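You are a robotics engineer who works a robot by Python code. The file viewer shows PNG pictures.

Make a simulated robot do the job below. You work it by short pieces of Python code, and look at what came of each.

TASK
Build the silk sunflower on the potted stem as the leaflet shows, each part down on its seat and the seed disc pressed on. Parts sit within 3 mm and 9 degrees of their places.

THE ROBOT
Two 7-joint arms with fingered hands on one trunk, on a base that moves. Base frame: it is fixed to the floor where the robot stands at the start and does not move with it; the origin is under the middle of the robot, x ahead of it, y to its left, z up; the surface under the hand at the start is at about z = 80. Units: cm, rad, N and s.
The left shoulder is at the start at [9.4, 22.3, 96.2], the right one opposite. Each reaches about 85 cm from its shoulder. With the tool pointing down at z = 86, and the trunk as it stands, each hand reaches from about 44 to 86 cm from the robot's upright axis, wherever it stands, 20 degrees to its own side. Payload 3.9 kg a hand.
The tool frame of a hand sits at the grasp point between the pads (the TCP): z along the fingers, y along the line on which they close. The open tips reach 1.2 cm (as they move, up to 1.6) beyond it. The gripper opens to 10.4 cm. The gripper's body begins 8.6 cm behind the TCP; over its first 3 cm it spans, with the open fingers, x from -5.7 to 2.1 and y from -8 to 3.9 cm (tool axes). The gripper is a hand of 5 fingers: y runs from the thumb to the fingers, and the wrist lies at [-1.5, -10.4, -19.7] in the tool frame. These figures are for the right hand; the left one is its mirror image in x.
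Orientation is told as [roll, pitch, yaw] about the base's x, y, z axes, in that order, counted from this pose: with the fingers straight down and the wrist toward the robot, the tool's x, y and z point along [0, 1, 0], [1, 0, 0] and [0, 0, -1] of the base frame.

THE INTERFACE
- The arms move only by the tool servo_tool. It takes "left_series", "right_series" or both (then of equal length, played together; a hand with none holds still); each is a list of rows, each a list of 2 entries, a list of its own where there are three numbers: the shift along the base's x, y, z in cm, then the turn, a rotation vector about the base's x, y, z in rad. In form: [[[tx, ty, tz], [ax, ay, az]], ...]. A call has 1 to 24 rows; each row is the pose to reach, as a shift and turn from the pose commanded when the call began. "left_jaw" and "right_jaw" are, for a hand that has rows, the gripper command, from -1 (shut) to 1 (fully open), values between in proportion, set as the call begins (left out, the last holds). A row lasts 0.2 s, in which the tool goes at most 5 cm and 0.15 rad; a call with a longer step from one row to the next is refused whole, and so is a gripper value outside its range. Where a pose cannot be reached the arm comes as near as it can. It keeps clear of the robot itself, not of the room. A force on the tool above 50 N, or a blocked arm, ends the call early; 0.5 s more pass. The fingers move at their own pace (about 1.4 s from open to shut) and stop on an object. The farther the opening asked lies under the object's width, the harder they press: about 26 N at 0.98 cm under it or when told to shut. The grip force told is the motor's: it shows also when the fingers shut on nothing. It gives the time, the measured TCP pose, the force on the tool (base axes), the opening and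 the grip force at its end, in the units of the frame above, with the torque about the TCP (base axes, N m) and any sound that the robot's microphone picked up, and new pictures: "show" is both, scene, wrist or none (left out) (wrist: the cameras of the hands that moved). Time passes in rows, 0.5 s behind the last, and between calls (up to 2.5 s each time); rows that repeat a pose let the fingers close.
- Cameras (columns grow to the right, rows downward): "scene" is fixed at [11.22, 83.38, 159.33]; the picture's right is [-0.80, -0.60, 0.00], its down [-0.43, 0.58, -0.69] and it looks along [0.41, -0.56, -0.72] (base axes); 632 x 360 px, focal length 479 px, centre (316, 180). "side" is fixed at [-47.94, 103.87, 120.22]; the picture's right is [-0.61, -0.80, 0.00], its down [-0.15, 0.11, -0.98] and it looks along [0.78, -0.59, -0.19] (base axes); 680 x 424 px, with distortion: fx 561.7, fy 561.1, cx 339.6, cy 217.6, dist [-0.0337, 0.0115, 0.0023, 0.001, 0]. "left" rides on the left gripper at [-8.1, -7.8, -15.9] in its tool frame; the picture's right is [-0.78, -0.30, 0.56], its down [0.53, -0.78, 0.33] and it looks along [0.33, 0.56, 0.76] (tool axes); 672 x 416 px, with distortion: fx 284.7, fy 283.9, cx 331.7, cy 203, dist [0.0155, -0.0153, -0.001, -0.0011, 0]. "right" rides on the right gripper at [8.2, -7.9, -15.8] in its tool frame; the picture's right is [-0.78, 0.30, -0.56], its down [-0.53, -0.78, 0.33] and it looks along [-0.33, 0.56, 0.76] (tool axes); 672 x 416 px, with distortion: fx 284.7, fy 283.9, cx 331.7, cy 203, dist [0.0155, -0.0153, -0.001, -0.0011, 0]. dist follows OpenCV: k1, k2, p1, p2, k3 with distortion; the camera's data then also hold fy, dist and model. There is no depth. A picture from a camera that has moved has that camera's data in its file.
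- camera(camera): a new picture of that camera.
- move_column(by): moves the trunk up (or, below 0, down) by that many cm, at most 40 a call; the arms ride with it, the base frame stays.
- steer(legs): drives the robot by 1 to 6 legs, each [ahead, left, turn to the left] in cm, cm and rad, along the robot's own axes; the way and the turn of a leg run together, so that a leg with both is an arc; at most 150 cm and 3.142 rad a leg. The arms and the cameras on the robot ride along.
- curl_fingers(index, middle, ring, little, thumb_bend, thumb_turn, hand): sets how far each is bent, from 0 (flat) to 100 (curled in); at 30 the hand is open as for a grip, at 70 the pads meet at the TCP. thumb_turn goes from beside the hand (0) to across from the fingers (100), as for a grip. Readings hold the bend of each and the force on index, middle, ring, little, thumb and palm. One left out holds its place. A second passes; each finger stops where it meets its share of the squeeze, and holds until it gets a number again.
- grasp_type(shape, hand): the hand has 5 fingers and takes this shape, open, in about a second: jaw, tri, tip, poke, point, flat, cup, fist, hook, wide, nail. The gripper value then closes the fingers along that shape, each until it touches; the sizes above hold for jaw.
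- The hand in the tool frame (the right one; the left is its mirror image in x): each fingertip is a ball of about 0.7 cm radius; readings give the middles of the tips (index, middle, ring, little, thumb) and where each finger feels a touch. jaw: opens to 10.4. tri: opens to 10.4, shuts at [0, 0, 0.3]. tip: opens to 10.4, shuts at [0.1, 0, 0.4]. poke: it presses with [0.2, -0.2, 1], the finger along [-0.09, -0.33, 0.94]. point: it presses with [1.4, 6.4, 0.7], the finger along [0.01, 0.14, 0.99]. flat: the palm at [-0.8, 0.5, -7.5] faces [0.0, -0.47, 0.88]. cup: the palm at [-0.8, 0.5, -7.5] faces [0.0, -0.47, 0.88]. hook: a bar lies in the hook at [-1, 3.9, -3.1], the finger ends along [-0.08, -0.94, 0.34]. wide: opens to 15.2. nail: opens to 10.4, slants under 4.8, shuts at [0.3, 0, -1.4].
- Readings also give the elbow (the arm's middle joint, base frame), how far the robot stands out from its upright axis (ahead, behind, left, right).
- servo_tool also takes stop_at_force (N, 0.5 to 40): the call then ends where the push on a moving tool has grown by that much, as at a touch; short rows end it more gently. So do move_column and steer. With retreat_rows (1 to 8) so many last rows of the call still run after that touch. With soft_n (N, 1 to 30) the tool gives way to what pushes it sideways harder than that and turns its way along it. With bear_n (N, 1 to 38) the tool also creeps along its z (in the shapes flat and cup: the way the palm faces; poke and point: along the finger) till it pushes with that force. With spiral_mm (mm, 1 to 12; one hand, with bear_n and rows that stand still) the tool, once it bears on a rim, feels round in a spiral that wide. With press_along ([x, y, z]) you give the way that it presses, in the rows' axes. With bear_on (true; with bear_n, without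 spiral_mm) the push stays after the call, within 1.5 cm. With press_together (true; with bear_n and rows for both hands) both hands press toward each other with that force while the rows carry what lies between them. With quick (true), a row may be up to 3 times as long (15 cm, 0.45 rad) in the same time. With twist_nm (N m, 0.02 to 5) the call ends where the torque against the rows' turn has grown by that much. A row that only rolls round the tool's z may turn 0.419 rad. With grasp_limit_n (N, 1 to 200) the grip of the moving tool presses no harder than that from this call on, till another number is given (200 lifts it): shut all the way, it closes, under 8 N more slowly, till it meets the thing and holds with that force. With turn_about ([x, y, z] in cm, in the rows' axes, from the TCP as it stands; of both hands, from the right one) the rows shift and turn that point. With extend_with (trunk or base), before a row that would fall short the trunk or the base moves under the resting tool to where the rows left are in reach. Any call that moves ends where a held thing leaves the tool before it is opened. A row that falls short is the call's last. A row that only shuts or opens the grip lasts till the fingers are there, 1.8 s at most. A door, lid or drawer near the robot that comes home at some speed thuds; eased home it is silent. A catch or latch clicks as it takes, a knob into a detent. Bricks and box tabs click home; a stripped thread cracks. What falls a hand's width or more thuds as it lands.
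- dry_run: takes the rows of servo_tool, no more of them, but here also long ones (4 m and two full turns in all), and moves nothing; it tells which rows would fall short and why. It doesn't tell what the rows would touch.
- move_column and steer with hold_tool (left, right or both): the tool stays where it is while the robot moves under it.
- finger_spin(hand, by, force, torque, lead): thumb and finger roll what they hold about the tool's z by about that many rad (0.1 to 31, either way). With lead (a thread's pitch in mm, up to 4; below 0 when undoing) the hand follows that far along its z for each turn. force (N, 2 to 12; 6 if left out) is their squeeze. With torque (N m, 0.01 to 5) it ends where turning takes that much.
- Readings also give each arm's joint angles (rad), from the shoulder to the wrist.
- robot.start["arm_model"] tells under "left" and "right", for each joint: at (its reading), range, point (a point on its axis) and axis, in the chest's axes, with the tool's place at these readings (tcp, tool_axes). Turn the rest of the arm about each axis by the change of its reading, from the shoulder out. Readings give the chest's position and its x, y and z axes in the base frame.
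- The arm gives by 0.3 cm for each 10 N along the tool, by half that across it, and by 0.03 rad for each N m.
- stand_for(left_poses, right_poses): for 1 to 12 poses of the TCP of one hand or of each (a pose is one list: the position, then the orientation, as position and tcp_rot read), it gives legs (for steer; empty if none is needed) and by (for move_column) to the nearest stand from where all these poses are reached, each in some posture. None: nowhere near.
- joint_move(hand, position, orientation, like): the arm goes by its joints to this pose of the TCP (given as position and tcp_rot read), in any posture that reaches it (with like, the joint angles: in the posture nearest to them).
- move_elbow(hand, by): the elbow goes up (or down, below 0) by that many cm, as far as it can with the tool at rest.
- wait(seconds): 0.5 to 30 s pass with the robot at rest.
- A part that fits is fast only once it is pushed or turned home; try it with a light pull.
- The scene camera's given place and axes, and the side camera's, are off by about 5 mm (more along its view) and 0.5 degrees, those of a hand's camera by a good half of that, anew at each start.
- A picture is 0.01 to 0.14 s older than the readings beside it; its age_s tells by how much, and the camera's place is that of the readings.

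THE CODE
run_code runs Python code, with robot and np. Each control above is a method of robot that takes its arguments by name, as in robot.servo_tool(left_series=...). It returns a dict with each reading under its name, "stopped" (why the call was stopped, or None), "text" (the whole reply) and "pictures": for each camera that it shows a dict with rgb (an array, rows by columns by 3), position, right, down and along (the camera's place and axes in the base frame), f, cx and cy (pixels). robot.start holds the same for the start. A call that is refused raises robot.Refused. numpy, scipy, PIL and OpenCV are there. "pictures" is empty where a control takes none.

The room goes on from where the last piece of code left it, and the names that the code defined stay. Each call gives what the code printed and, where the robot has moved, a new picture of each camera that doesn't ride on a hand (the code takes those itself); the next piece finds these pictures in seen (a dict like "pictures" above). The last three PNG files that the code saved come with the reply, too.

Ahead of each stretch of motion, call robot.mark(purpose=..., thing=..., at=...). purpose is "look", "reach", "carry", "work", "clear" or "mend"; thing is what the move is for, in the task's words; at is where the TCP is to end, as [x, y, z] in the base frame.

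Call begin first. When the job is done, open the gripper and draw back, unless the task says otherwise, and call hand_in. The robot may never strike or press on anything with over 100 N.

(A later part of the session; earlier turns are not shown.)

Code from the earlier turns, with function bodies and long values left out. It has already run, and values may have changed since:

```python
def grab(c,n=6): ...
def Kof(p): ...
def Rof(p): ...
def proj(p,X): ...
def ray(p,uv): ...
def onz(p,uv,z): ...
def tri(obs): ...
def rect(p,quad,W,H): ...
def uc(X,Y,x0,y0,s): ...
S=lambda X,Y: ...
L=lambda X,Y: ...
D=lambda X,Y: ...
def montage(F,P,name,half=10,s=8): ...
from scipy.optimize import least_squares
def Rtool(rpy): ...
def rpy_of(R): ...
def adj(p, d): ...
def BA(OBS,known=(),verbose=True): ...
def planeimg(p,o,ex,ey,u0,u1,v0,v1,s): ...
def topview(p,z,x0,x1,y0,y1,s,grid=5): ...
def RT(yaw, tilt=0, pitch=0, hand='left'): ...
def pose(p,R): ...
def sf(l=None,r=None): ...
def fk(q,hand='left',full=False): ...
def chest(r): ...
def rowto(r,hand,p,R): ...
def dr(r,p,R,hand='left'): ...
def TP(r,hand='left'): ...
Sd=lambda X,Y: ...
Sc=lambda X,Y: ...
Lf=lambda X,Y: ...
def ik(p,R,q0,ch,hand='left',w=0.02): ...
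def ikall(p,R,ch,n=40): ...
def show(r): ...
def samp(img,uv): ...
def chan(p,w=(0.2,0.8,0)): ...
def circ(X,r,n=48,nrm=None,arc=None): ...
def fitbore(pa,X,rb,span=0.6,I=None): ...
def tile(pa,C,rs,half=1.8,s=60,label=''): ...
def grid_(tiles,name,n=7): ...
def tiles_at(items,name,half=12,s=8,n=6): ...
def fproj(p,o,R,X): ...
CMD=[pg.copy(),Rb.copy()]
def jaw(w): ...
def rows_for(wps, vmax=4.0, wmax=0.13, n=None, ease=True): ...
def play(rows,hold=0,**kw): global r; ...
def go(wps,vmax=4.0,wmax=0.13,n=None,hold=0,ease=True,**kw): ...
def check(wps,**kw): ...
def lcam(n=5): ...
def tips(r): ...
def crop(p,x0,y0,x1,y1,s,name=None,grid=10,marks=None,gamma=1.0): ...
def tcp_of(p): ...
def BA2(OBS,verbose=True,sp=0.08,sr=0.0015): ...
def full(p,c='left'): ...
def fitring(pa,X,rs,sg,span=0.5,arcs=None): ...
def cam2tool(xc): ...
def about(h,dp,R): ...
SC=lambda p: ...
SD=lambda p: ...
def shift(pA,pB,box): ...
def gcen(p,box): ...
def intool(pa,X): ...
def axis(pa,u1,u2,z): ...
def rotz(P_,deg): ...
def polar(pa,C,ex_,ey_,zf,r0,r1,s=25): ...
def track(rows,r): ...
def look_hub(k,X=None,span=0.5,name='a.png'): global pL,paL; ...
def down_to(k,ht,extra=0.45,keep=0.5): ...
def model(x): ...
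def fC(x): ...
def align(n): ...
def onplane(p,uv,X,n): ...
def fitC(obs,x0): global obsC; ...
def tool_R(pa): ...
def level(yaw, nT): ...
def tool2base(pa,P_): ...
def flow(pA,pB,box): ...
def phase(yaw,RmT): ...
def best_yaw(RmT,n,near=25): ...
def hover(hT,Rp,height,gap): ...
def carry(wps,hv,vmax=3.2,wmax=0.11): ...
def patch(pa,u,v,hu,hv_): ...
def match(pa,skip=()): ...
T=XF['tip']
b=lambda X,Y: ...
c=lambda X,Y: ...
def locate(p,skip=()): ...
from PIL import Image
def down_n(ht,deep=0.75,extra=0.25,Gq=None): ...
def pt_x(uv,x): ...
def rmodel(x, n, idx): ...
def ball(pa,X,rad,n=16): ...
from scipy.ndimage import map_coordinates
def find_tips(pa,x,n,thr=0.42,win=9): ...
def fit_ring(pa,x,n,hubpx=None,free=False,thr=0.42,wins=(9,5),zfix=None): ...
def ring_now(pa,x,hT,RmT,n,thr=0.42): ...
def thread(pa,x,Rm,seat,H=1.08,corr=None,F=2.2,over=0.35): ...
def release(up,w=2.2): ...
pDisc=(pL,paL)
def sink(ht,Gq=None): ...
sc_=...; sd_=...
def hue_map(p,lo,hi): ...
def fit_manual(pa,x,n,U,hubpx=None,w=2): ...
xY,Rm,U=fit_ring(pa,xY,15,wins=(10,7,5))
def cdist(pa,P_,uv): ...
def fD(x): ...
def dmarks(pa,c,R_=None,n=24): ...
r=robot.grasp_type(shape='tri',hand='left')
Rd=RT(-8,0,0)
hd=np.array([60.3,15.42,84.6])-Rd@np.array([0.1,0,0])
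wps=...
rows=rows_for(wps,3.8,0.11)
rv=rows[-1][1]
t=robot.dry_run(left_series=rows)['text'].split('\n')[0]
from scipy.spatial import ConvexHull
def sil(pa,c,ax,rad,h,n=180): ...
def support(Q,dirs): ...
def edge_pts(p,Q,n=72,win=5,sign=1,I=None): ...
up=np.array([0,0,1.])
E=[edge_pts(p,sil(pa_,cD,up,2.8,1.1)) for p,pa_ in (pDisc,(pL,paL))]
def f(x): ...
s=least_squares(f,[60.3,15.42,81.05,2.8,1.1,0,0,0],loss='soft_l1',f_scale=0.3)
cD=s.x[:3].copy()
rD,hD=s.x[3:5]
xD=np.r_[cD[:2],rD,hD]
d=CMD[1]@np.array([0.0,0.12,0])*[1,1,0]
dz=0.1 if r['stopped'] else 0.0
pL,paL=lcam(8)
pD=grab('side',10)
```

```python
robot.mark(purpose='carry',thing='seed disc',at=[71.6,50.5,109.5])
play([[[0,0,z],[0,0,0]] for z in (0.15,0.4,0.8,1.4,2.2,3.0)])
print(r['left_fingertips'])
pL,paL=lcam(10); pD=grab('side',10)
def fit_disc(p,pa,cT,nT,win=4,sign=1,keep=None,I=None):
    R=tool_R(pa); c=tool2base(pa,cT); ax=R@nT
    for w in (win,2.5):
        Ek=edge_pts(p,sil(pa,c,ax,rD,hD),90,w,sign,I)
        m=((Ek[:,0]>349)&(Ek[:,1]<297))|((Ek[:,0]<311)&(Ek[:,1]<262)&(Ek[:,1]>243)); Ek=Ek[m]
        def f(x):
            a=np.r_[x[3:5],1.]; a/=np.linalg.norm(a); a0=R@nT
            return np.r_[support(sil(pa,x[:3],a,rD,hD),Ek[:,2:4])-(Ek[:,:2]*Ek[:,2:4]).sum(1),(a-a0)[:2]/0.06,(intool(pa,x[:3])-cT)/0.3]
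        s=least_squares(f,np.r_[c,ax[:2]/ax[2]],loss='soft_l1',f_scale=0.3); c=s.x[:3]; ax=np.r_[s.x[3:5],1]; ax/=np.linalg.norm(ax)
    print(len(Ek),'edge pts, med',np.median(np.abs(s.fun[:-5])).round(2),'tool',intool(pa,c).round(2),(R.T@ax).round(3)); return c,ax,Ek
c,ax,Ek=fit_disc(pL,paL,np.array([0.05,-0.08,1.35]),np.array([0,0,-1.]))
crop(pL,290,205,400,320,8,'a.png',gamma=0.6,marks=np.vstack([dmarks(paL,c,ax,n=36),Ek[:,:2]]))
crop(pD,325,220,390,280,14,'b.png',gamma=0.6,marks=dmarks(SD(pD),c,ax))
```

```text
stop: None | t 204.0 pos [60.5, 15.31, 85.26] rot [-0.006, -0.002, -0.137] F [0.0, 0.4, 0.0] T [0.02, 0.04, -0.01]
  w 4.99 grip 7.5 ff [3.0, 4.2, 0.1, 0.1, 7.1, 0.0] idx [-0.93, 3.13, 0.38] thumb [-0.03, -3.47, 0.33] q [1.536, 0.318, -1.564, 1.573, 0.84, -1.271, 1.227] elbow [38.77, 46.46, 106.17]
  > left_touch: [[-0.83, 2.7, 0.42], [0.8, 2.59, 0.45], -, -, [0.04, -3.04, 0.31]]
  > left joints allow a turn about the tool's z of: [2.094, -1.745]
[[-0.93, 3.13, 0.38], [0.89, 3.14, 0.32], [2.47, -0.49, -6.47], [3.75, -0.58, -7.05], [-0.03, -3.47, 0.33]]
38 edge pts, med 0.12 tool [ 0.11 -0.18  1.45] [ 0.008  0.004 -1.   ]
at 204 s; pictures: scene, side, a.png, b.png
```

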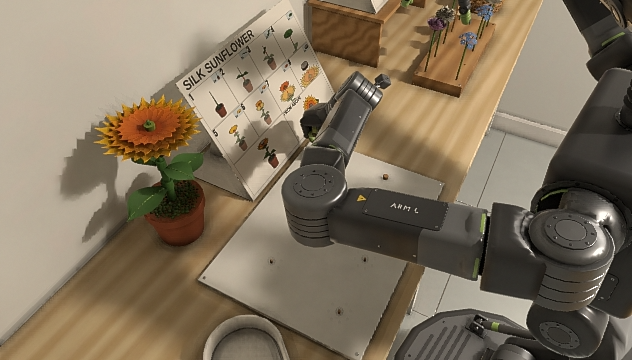

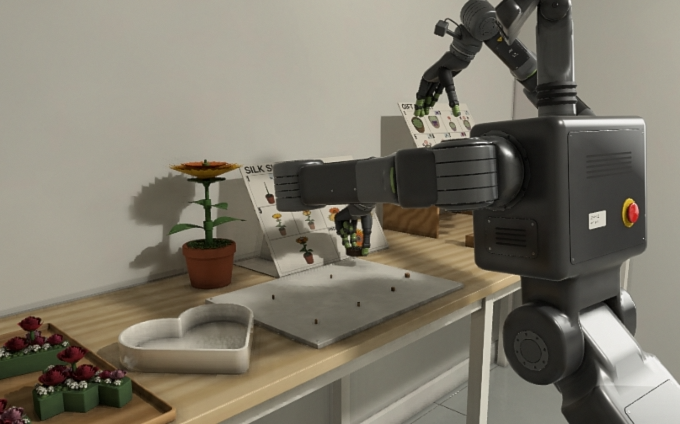

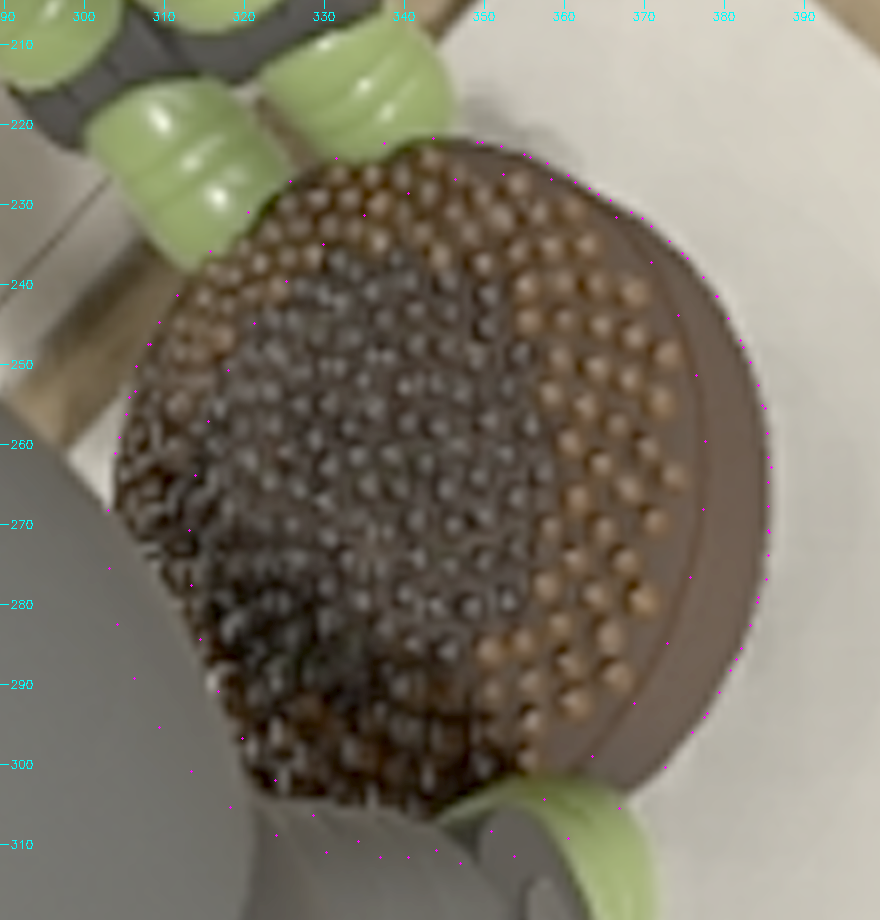

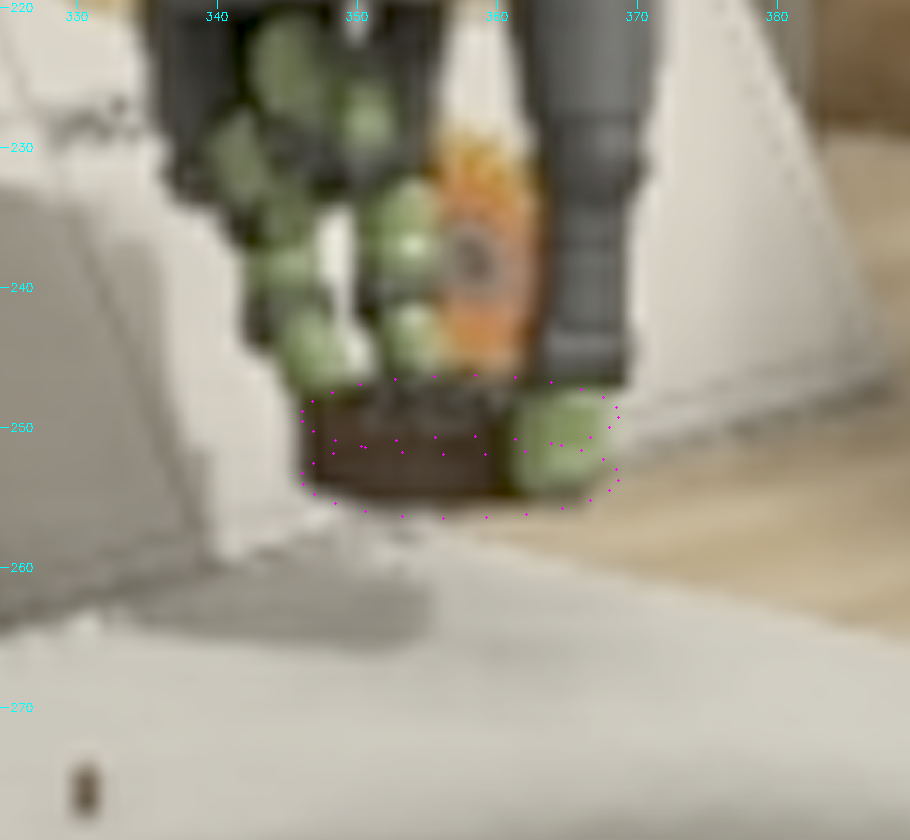

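```python
cT0=intool(paL,c); nT0=tool_R(paL).T@ax; pLd=pL
cT=np.array([0.03,-0.19,1.33])
Rp=RT(12,0,0); hv=hover(cT,Rp,0,1.1); print(hv.round(2))
wps=[(CMD[0]+[-0.8,1.2,6],RT(-7,0,0)),(np.array([57,27,103]),RT(0,0,0)),(np.array([59,37.5,112]),RT(5,0,0)),(np.array([66,46,114.2]),RT(10,0,0)),(hv+[0,0,2.6],Rp)]
rows=check(wps,vmax=3.5,wmax=0.11)
t=robot.dry_run(left_series=rows)['text'].split('\n')[0]
for q in track(rows,r)[::4]+track(rows,r)[-1:]: print(q)
if len(rows)<=20 and 'every row' in t:
    carry(wps,hv,vmax=3.5)
    pL,paL=lcam(8); pD=grab('side',12); pS=grab('scene',12)
    Image.fromarray(pL['rgb']).resize((1344,832),Image.LANCZOS).save('a.png')
    B=tool2base(paL,cT); print(B.round(2))
    crop(pD,185,135,225,170,24,'b.png',gamma=0.6,marks=np.vstack([dmarks(sd_,B),proj(sd_,B),proj(sd_,circ(T,0.29,8))]))
    crop(pS,115,85,185,150,14,'c.png',gamma=0.6,marks=dmarks(sc_,B))
```

```text
[ 71.79  50.49 111.53]
18 rows: every row is in reach
(array([60., 15., 87.]), array([ 1.56,  0.33, -1.55,  1.59,  0.87, -1.3 ,  1.22]), np.float64(0.0), array([ 39.,  47., 107.]))
(array([58., 22., 98.]), array([ 1.74,  0.49, -1.43,  1.77,  1.06, -1.5 ,  1.21]), np.float64(0.0), array([ 37.,  52., 113.]))
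(array([ 57.,  31., 107.]), array([ 1.88,  0.69, -1.32,  1.77,  1.22, -1.62,  1.07]), np.float64(0.0), array([ 33.,  57., 117.]))
(array([ 62.,  42., 113.]), array([ 1.97,  0.77, -1.29,  1.49,  1.26, -1.64,  0.79]), np.float64(0.0), array([ 31.,  59., 118.]))
(array([ 71.,  50., 114.]), array([ 1.98,  0.61, -1.32,  0.89,  1.21, -1.48,  0.44]), np.float64(0.0), array([ 34.,  55., 120.]))
(array([ 72.,  50., 114.]), array([ 1.99,  0.57, -1.32,  0.8 ,  1.21, -1.46,  0.39]), np.float64(0.0), array([ 35.,  54., 120.]))
22 rows
stop: None | t 209.5 pos [71.9, 50.38, 111.53] rot [-0.006, 0.0, 0.207] F [-0.3, -0.5, -0.3] T [0.0, -0.01, -0.02]
  w 4.99 grip 7.1 ff [2.7, 4.6, 0.1, 0.0, 7.2, 0.1] idx [-0.92, 2.97, 0.38] thumb [-0.08, -3.66, 0.26] q [1.911, 0.606, -1.25, 0.887, 1.145, -1.463, 0.436] elbow [34.8, 55.4, 118.0]
  > left_touch: [[-0.84, 2.45, 0.41], [0.77, 2.63, 0.51], -, -, [0.02, -2.97, 0.35]]
  > left joints allow a turn about the tool's z of: [0.698, -0.873]
[ 71.67  50.29 110.24]
at 210 s; pictures: scene, side, a.png, b.png, c.png
```

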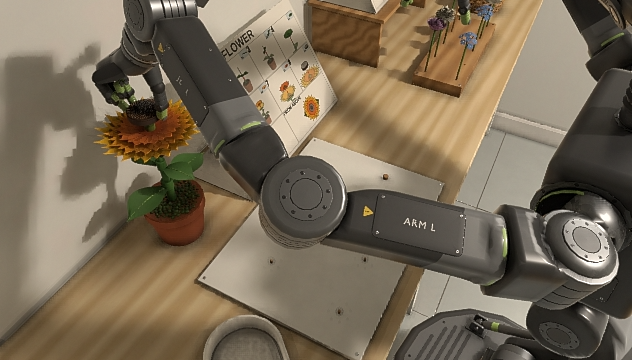

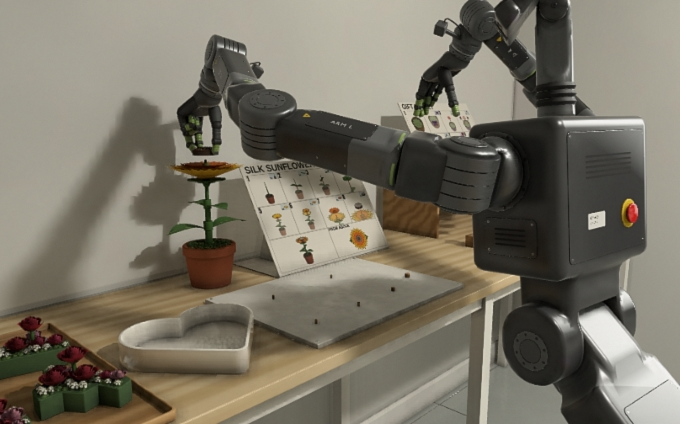

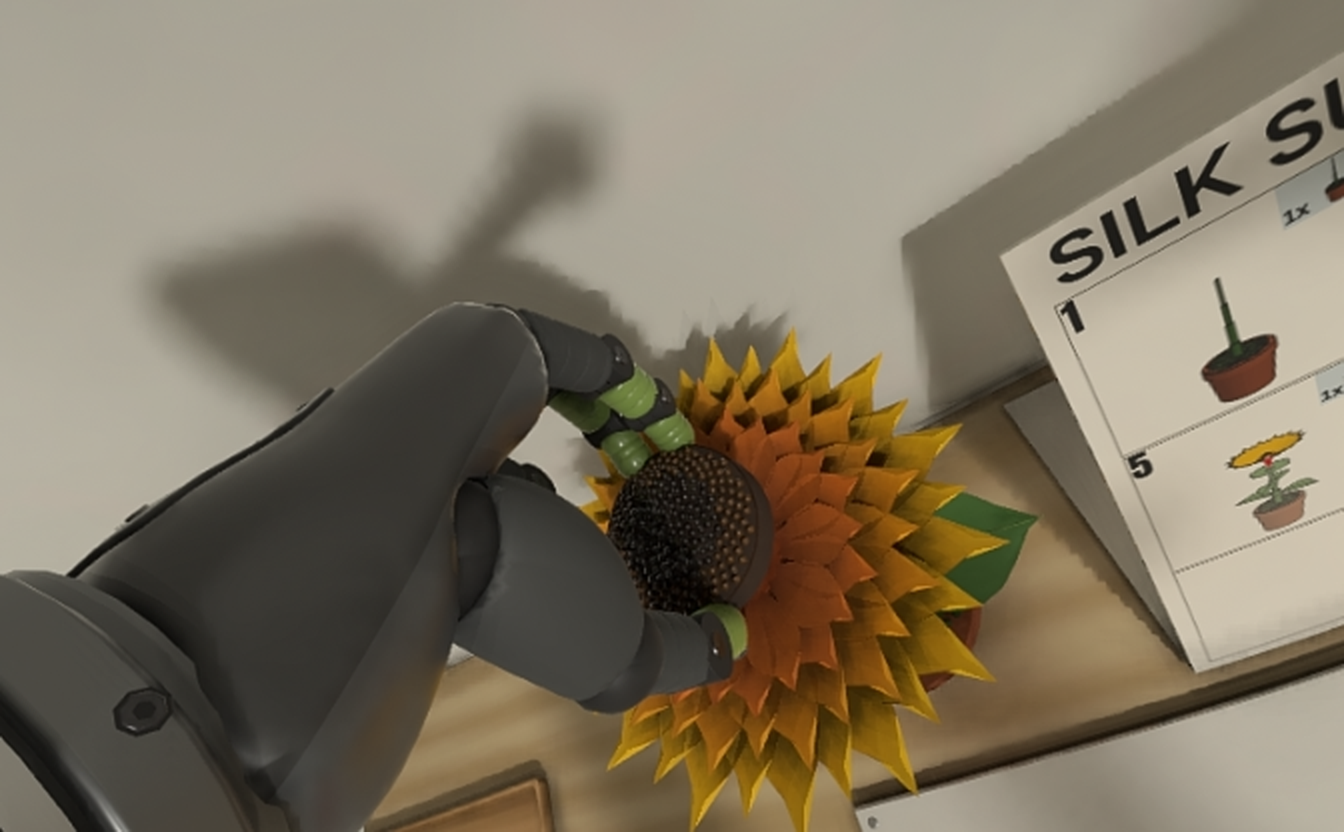

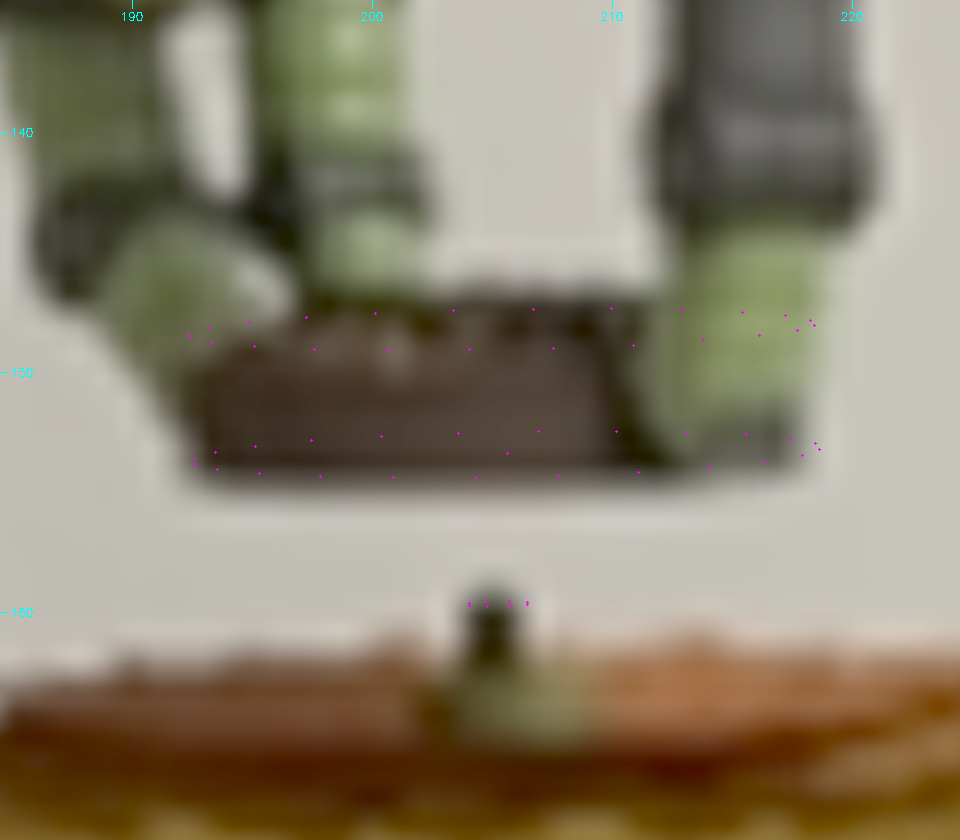

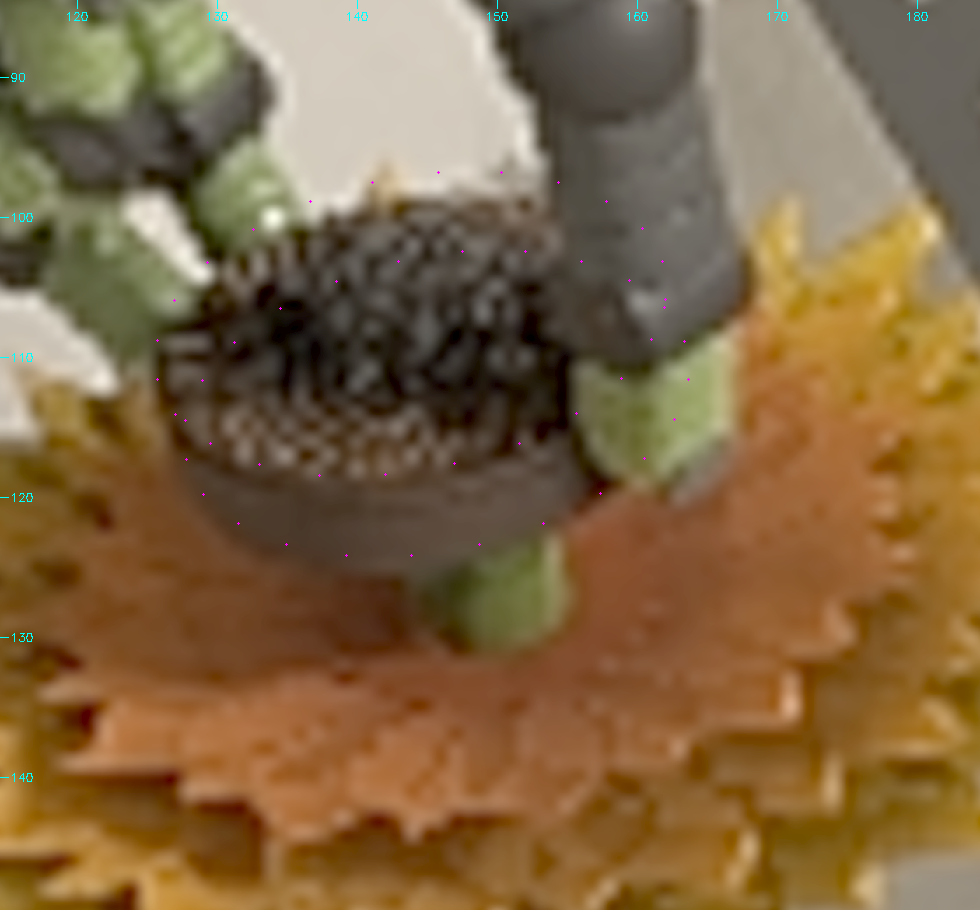

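```python
pa=locate(pL)
x_,Rm,U=fit_ring(pa,xY,15,wins=(10,7,5))
c,ax,Ek=fit_disc(pL,pa,cT0,nT0,win=3)
print('fit bottom',c.round(2),'ax',ax.round(3),'off',(c-T).round(2))
cT1=intool(pa,c); B=tool2base(pa,cT+cT1-cT0); print('B',B.round(2),'off',(B-T).round(2),'tcp',tool2base(pa,[0,0,0]).round(2))
crop(pL,290,205,400,320,8,'a.png',gamma=0.5,marks=np.vstack([dmarks(pa,c,ax,n=36),Ek[:,:2]]))
xD[2]=2.83; xD[3]=1.15
crop(pD,185,135,225,170,24,'b.png',gamma=0.6,marks=np.vstack([dmarks(sd_,B,ax),proj(sd_,B),proj(sd_,circ(T,0.29,8))]))
crop(pS,120,90,170,140,20,'c.png',gamma=0.5,marks=np.vstack([dmarks(sc_,B,ax,36),proj(sc_,circ(np.r_[T[:2],108.1],0.9,16)),proj(sc_,circ(np.r_[T[:2],107.25],0.9,16))]))
```

```text
located on 7 patches [ 0.02   0.041  0.087  0.     0.    -0.   ] rms 0.31
17 tips, median err 0.35 centre [ 71.55  50.45 105.96] axis [ 0.006 -0.008  1.   ] phase 40.9 shape [9.06 1.69 8.33 1.46]
20 edge pts, med 0.12 tool [ 0.11 -0.2   1.45] [-0.009  0.006 -1.   ]
fit bottom [ 71.65  50.39 110.02] ax [ 0.006 -0.004  1.   ] off [ 0.06 -0.09  1.18]
B [ 71.66  50.3  110.14] off [ 0.06 -0.17  1.3 ] tcp [ 71.86  50.33 111.48]
at 210 s; pictures: a.png, b.png, c.png
```

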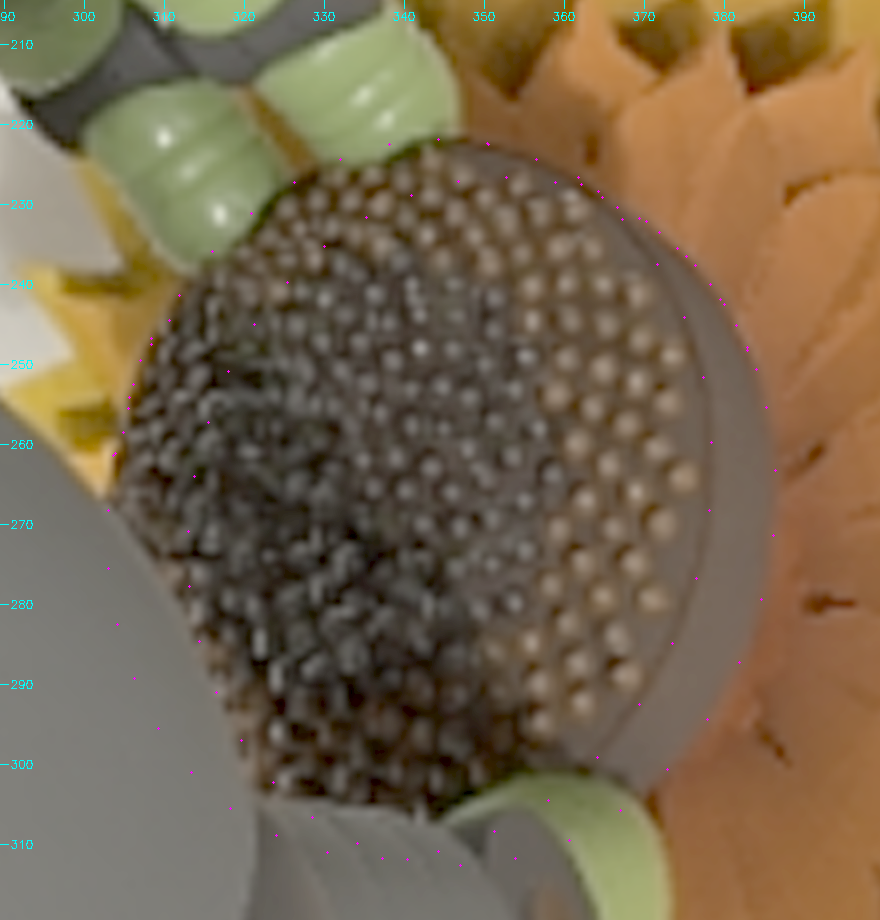

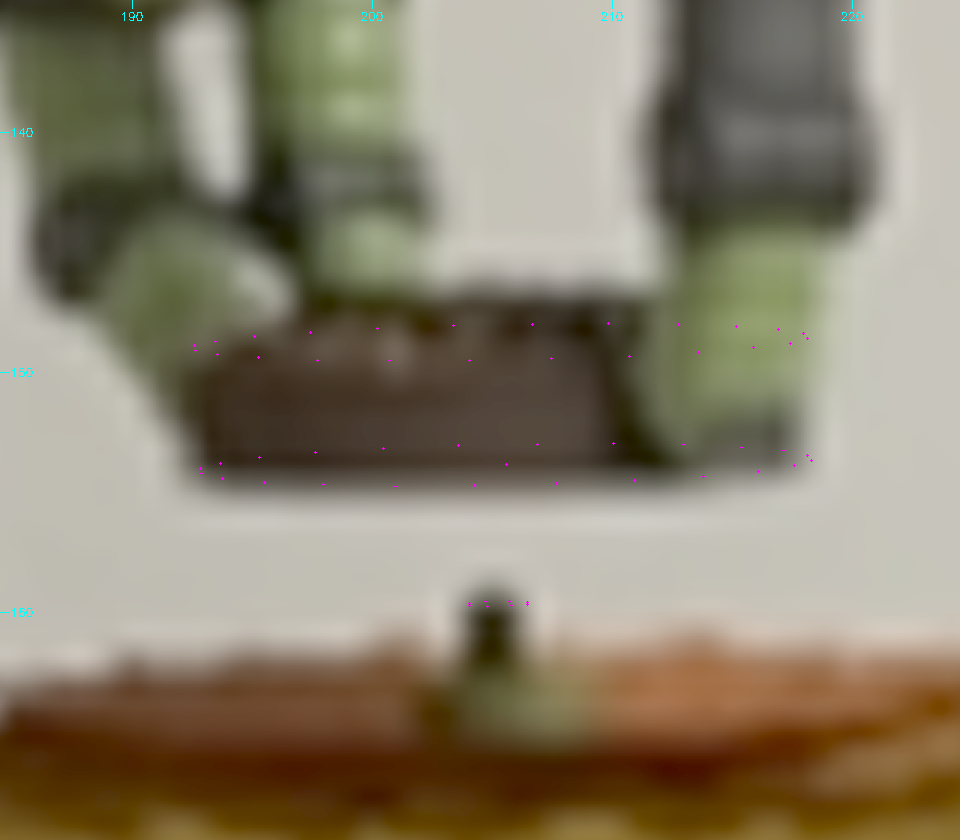

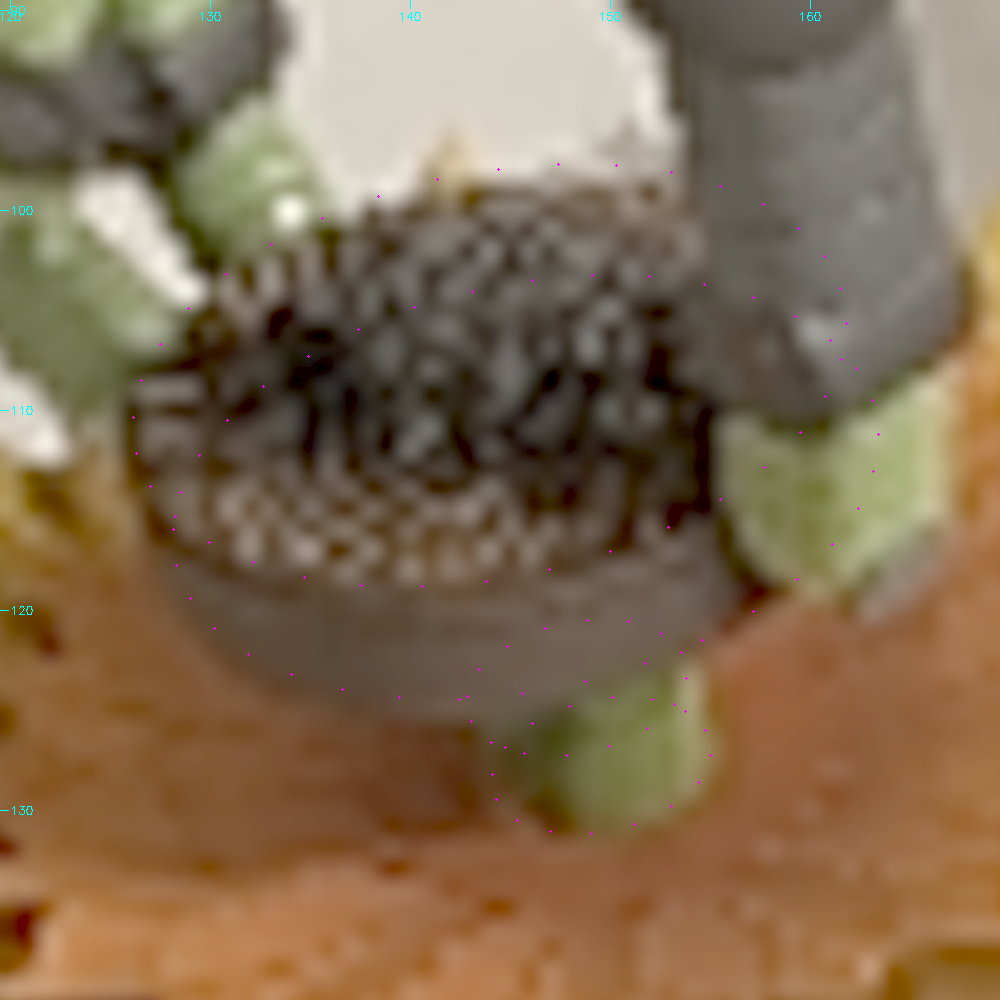

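```python
robot.mark(purpose='work',thing='seed disc',at=[71.8,50.4,109.5])
Rk=CMD[1].copy(); z0=r['left_position'][2]
play([[[-0.06,0.04,z],[0,0,0]] for z in (-0.4,-0.75,-1.0,-1.2,-1.4,-1.6,-1.8,-2.0,-2.15)],stop_at_force=3.0); CMD[1]=Rk
print(r['text'][:300])
pL,paL=lcam(8); pD=grab('side',12); pS=grab('scene',12)
pa=locate(pL); c,ax,Ek=fit_disc(pL,pa,cT0,nT0,win=3); print('fit bottom',c.round(2),'ax',ax.round(3),'off',(c-T).round(2))
crop(pL,290,205,400,320,8,'a.png',gamma=0.5,marks=np.vstack([dmarks(pa,c,ax,n=36)]))
crop(pD,180,140,230,175,20,'b.png',gamma=0.6,marks=dmarks(sd_,np.r_[T[:2],108.1]))
crop(pS,120,95,175,145,18,'c.png',gamma=0.5,marks=dmarks(sc_,np.r_[T[:2],108.1],n=36))
```

```text
stop: stopped in row 8 (left hand): the force on the tool changed by as much as was asked; the commanded pose now lies on the row's line, as far along as the tool got | t 211.5 pos [71.88, 50.41, 110.2] rot [-0.006, 0.0, 0.207] F [-1.0, -0.2, -0.3] T [0.0, 0.0, 0.03]
  w 5.01 grip 7.1 ff [2.6, 4.9, 0.1, 0.0, 7.3, 0.1] idx [-0.92, 2.97, 0.38] thumb [0.0, -3.68, 0.23] q [1.881, 0.628, -1.246, 0.932, 1.138, -1.452, 0.459] elbow [34.15, 55.61, 117.01]
  > left_touch: [[-0.87, 2.47, 0.37], [0.86, 2.57, 0.38], -, -, [0.07, -2.93, 0.32]]
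  > left joints allow a turn about the tool's z of: [0.698, -1.047]
  > stopped in row 8 (left hand): the force on the tool changed by as much as was asked; the commanded pose now lies on the row's line, as far along as the tool got
time: 211.5
left_position: [71.88, 50.41, 110.2]
left_tcp_rot: [-0.006, 0.0, 0.207]
left_wrist_force: [-1.0, -0.2, -0.3]
left_ft_torque: [0.0, 0.0, 0.03]
left_gripper_width: 5.01
left_finger_force: 7.1
left_shape: tri
left_bend: [52.0, 52.0, 100.0, 100.0, 49.0, 100.0]
left_finger forces: [2.6, 4.9, 
located on 6 patches [ 0.078 -0.014  0.019  0.001 -0.     0.   ] rms 0.22
9 edge pts, med 0.18 tool [ 0.13 -0.17  1.42] [ 0.006  0.004 -1.   ]
fit bottom [ 71.66  50.43 108.64] ax [0.002 0.012 1.   ] off [ 0.07 -0.04 -0.2 ]
at 212 s; pictures: scene, side, a.png, b.png, c.png
```

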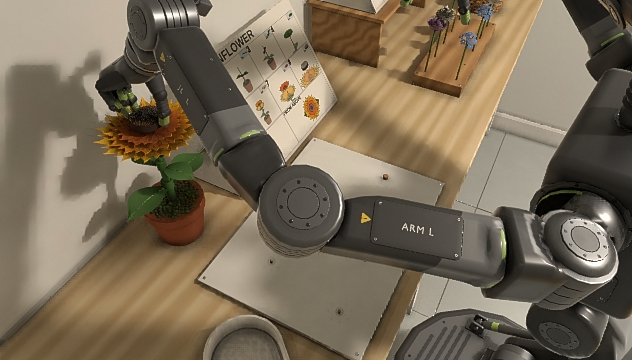

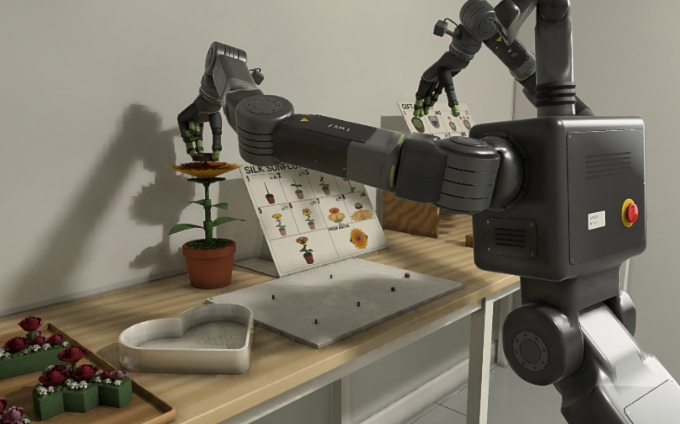

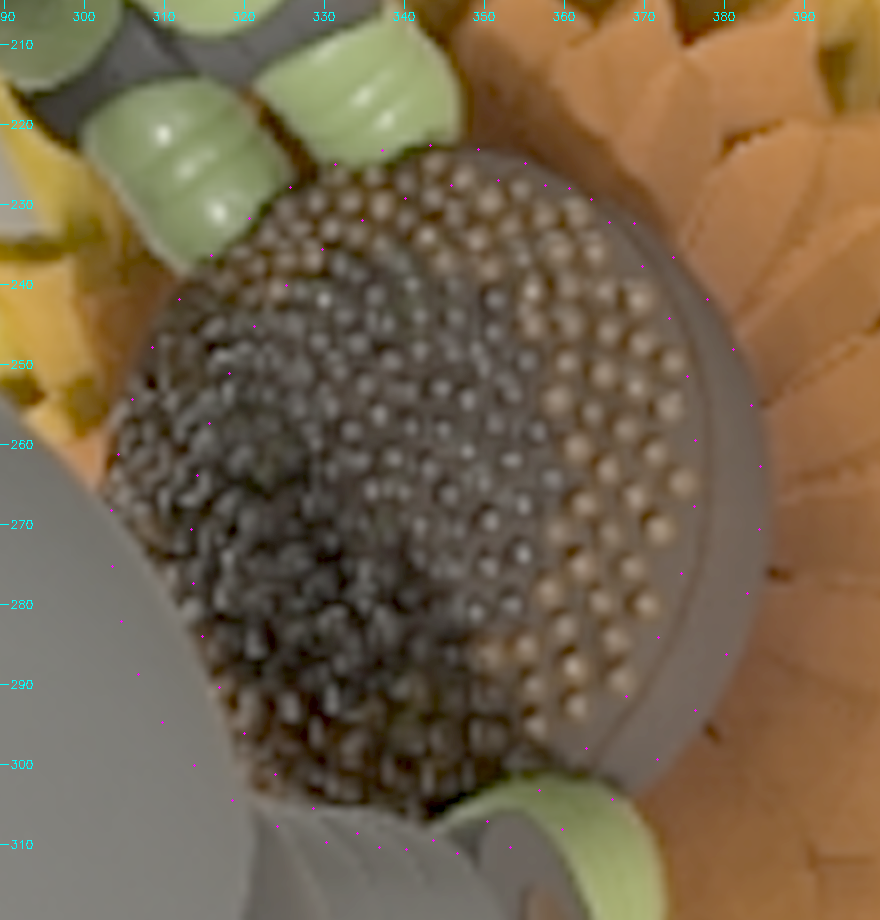

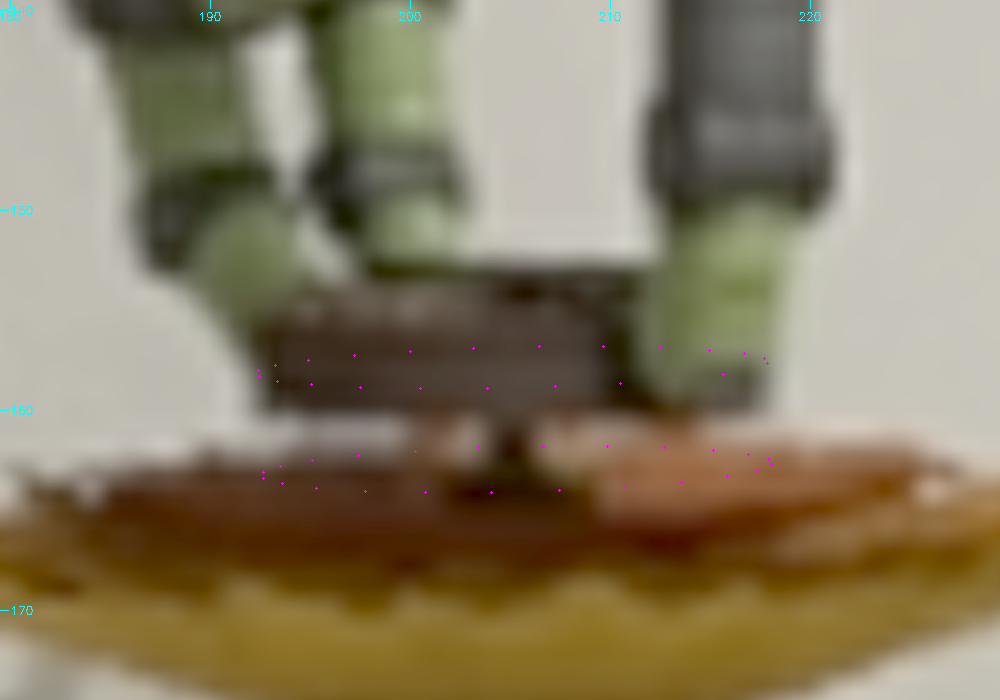

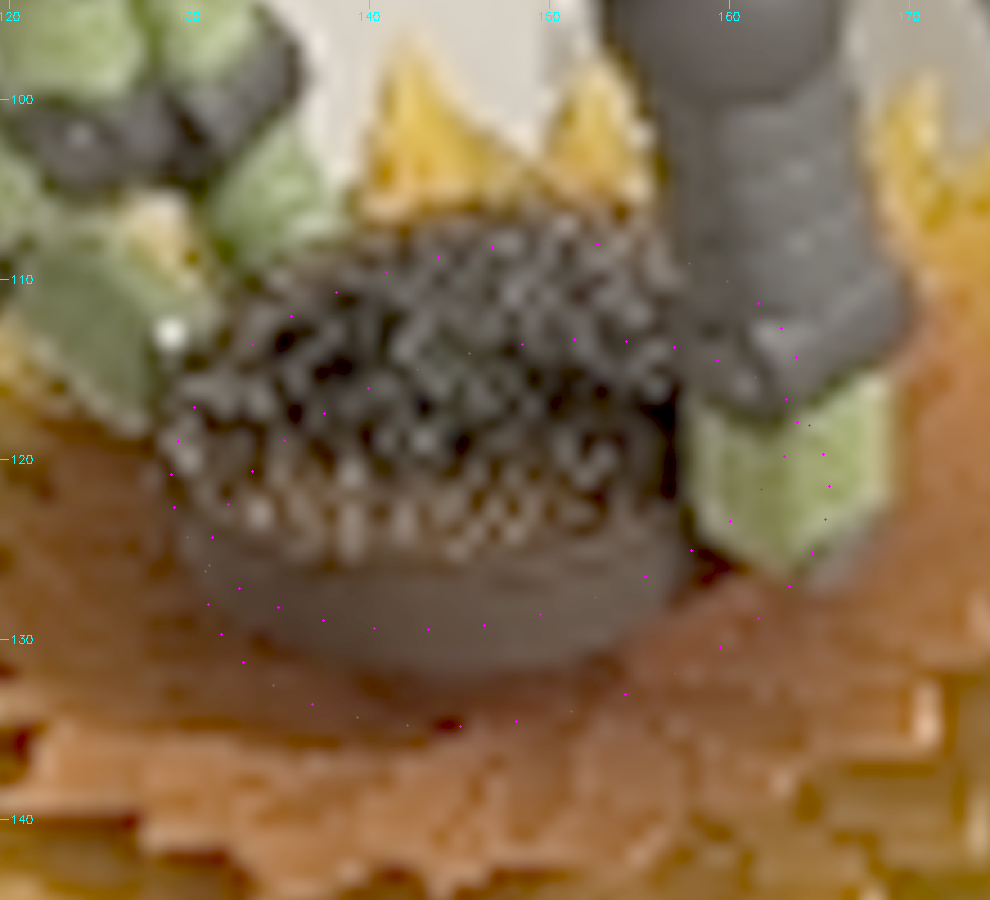

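```python
play([[[-0.08,0.02,z],[0,0,0]] for z in (0,0,-0.15,-0.3,-0.45,-0.6,-0.75,-0.9,-1.05)],left_jaw=-1,grasp_limit_n=11,stop_at_force=10.0); CMD[1]=Rk
print([l for l in r['text'].split('\n') if not l.startswith(('left_','right_'))])
pL,paL=lcam(8); pD=grab('side',12); pS=grab('scene',12)
pa=locate(pL); print('tcp',tool2base(pa,[0,0,0]).round(2))
crop(pL,290,205,400,320,8,'a.png',gamma=0.5,marks=np.vstack([dmarks(pa,tool2base(pa,cT1),n=36)]))
crop(pD,180,140,230,175,20,'b.png',gamma=0.6,marks=dmarks(sd_,np.r_[T[:2],108.1]))
crop(pS,120,95,175,145,18,'c.png',gamma=0.5,marks=dmarks(sc_,np.r_[T[:2],108.1],n=36))
```

```text
stop: None | t 213.5 pos [71.76, 50.42, 109.65] rot [-0.006, -0.006, 0.211] F [1.9, 1.9, 5.5] T [0.0, -0.05, 0.0]
  w 4.94 grip 11.0 ff [4.9, 7.2, 0.0, 0.0, 9.5, 0.0] idx [-0.92, 2.97, 0.38] thumb [0.04, -3.52, 0.24] q [1.864, 0.644, -1.243, 0.962, 1.133, -1.443, 0.475] elbow [34.08, 56.47, 116.47]
  > left_touch: [[-0.87, 2.61, 0.42], [0.89, 2.72, 0.28], -, -, [0.14, -2.96, 0.33]]
  > left joints allow a turn about the tool's z of: [0.873, -1.047]
  > heard: snap
['time: 213.5', "left joints allow a turn about the tool's z of: [0.873, -1.047]", 'trunk travel left (down, up): [-22.5, 16.6]', 'robot x, y, heading: [3.53, 15.78, -0.002]', 'stands out: [74.4, 40.4, 47.7, 45.3]', 'chest position: [3.62, 15.99, 110.87]', 'chest axes: [[0.9948, -0.0024, -0.1018], [0.0024, 1.0, -0.0006], [0.1018, 0.0004, 0.9948]]', 'heard: snap']
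located on 6 patches [-0.06  -0.109  0.061 -0.     0.001 -0.001] rms 0.22
tcp [ 71.7   50.36 109.54]
at 214 s; pictures: scene, side, a.png, b.png, c.png
```

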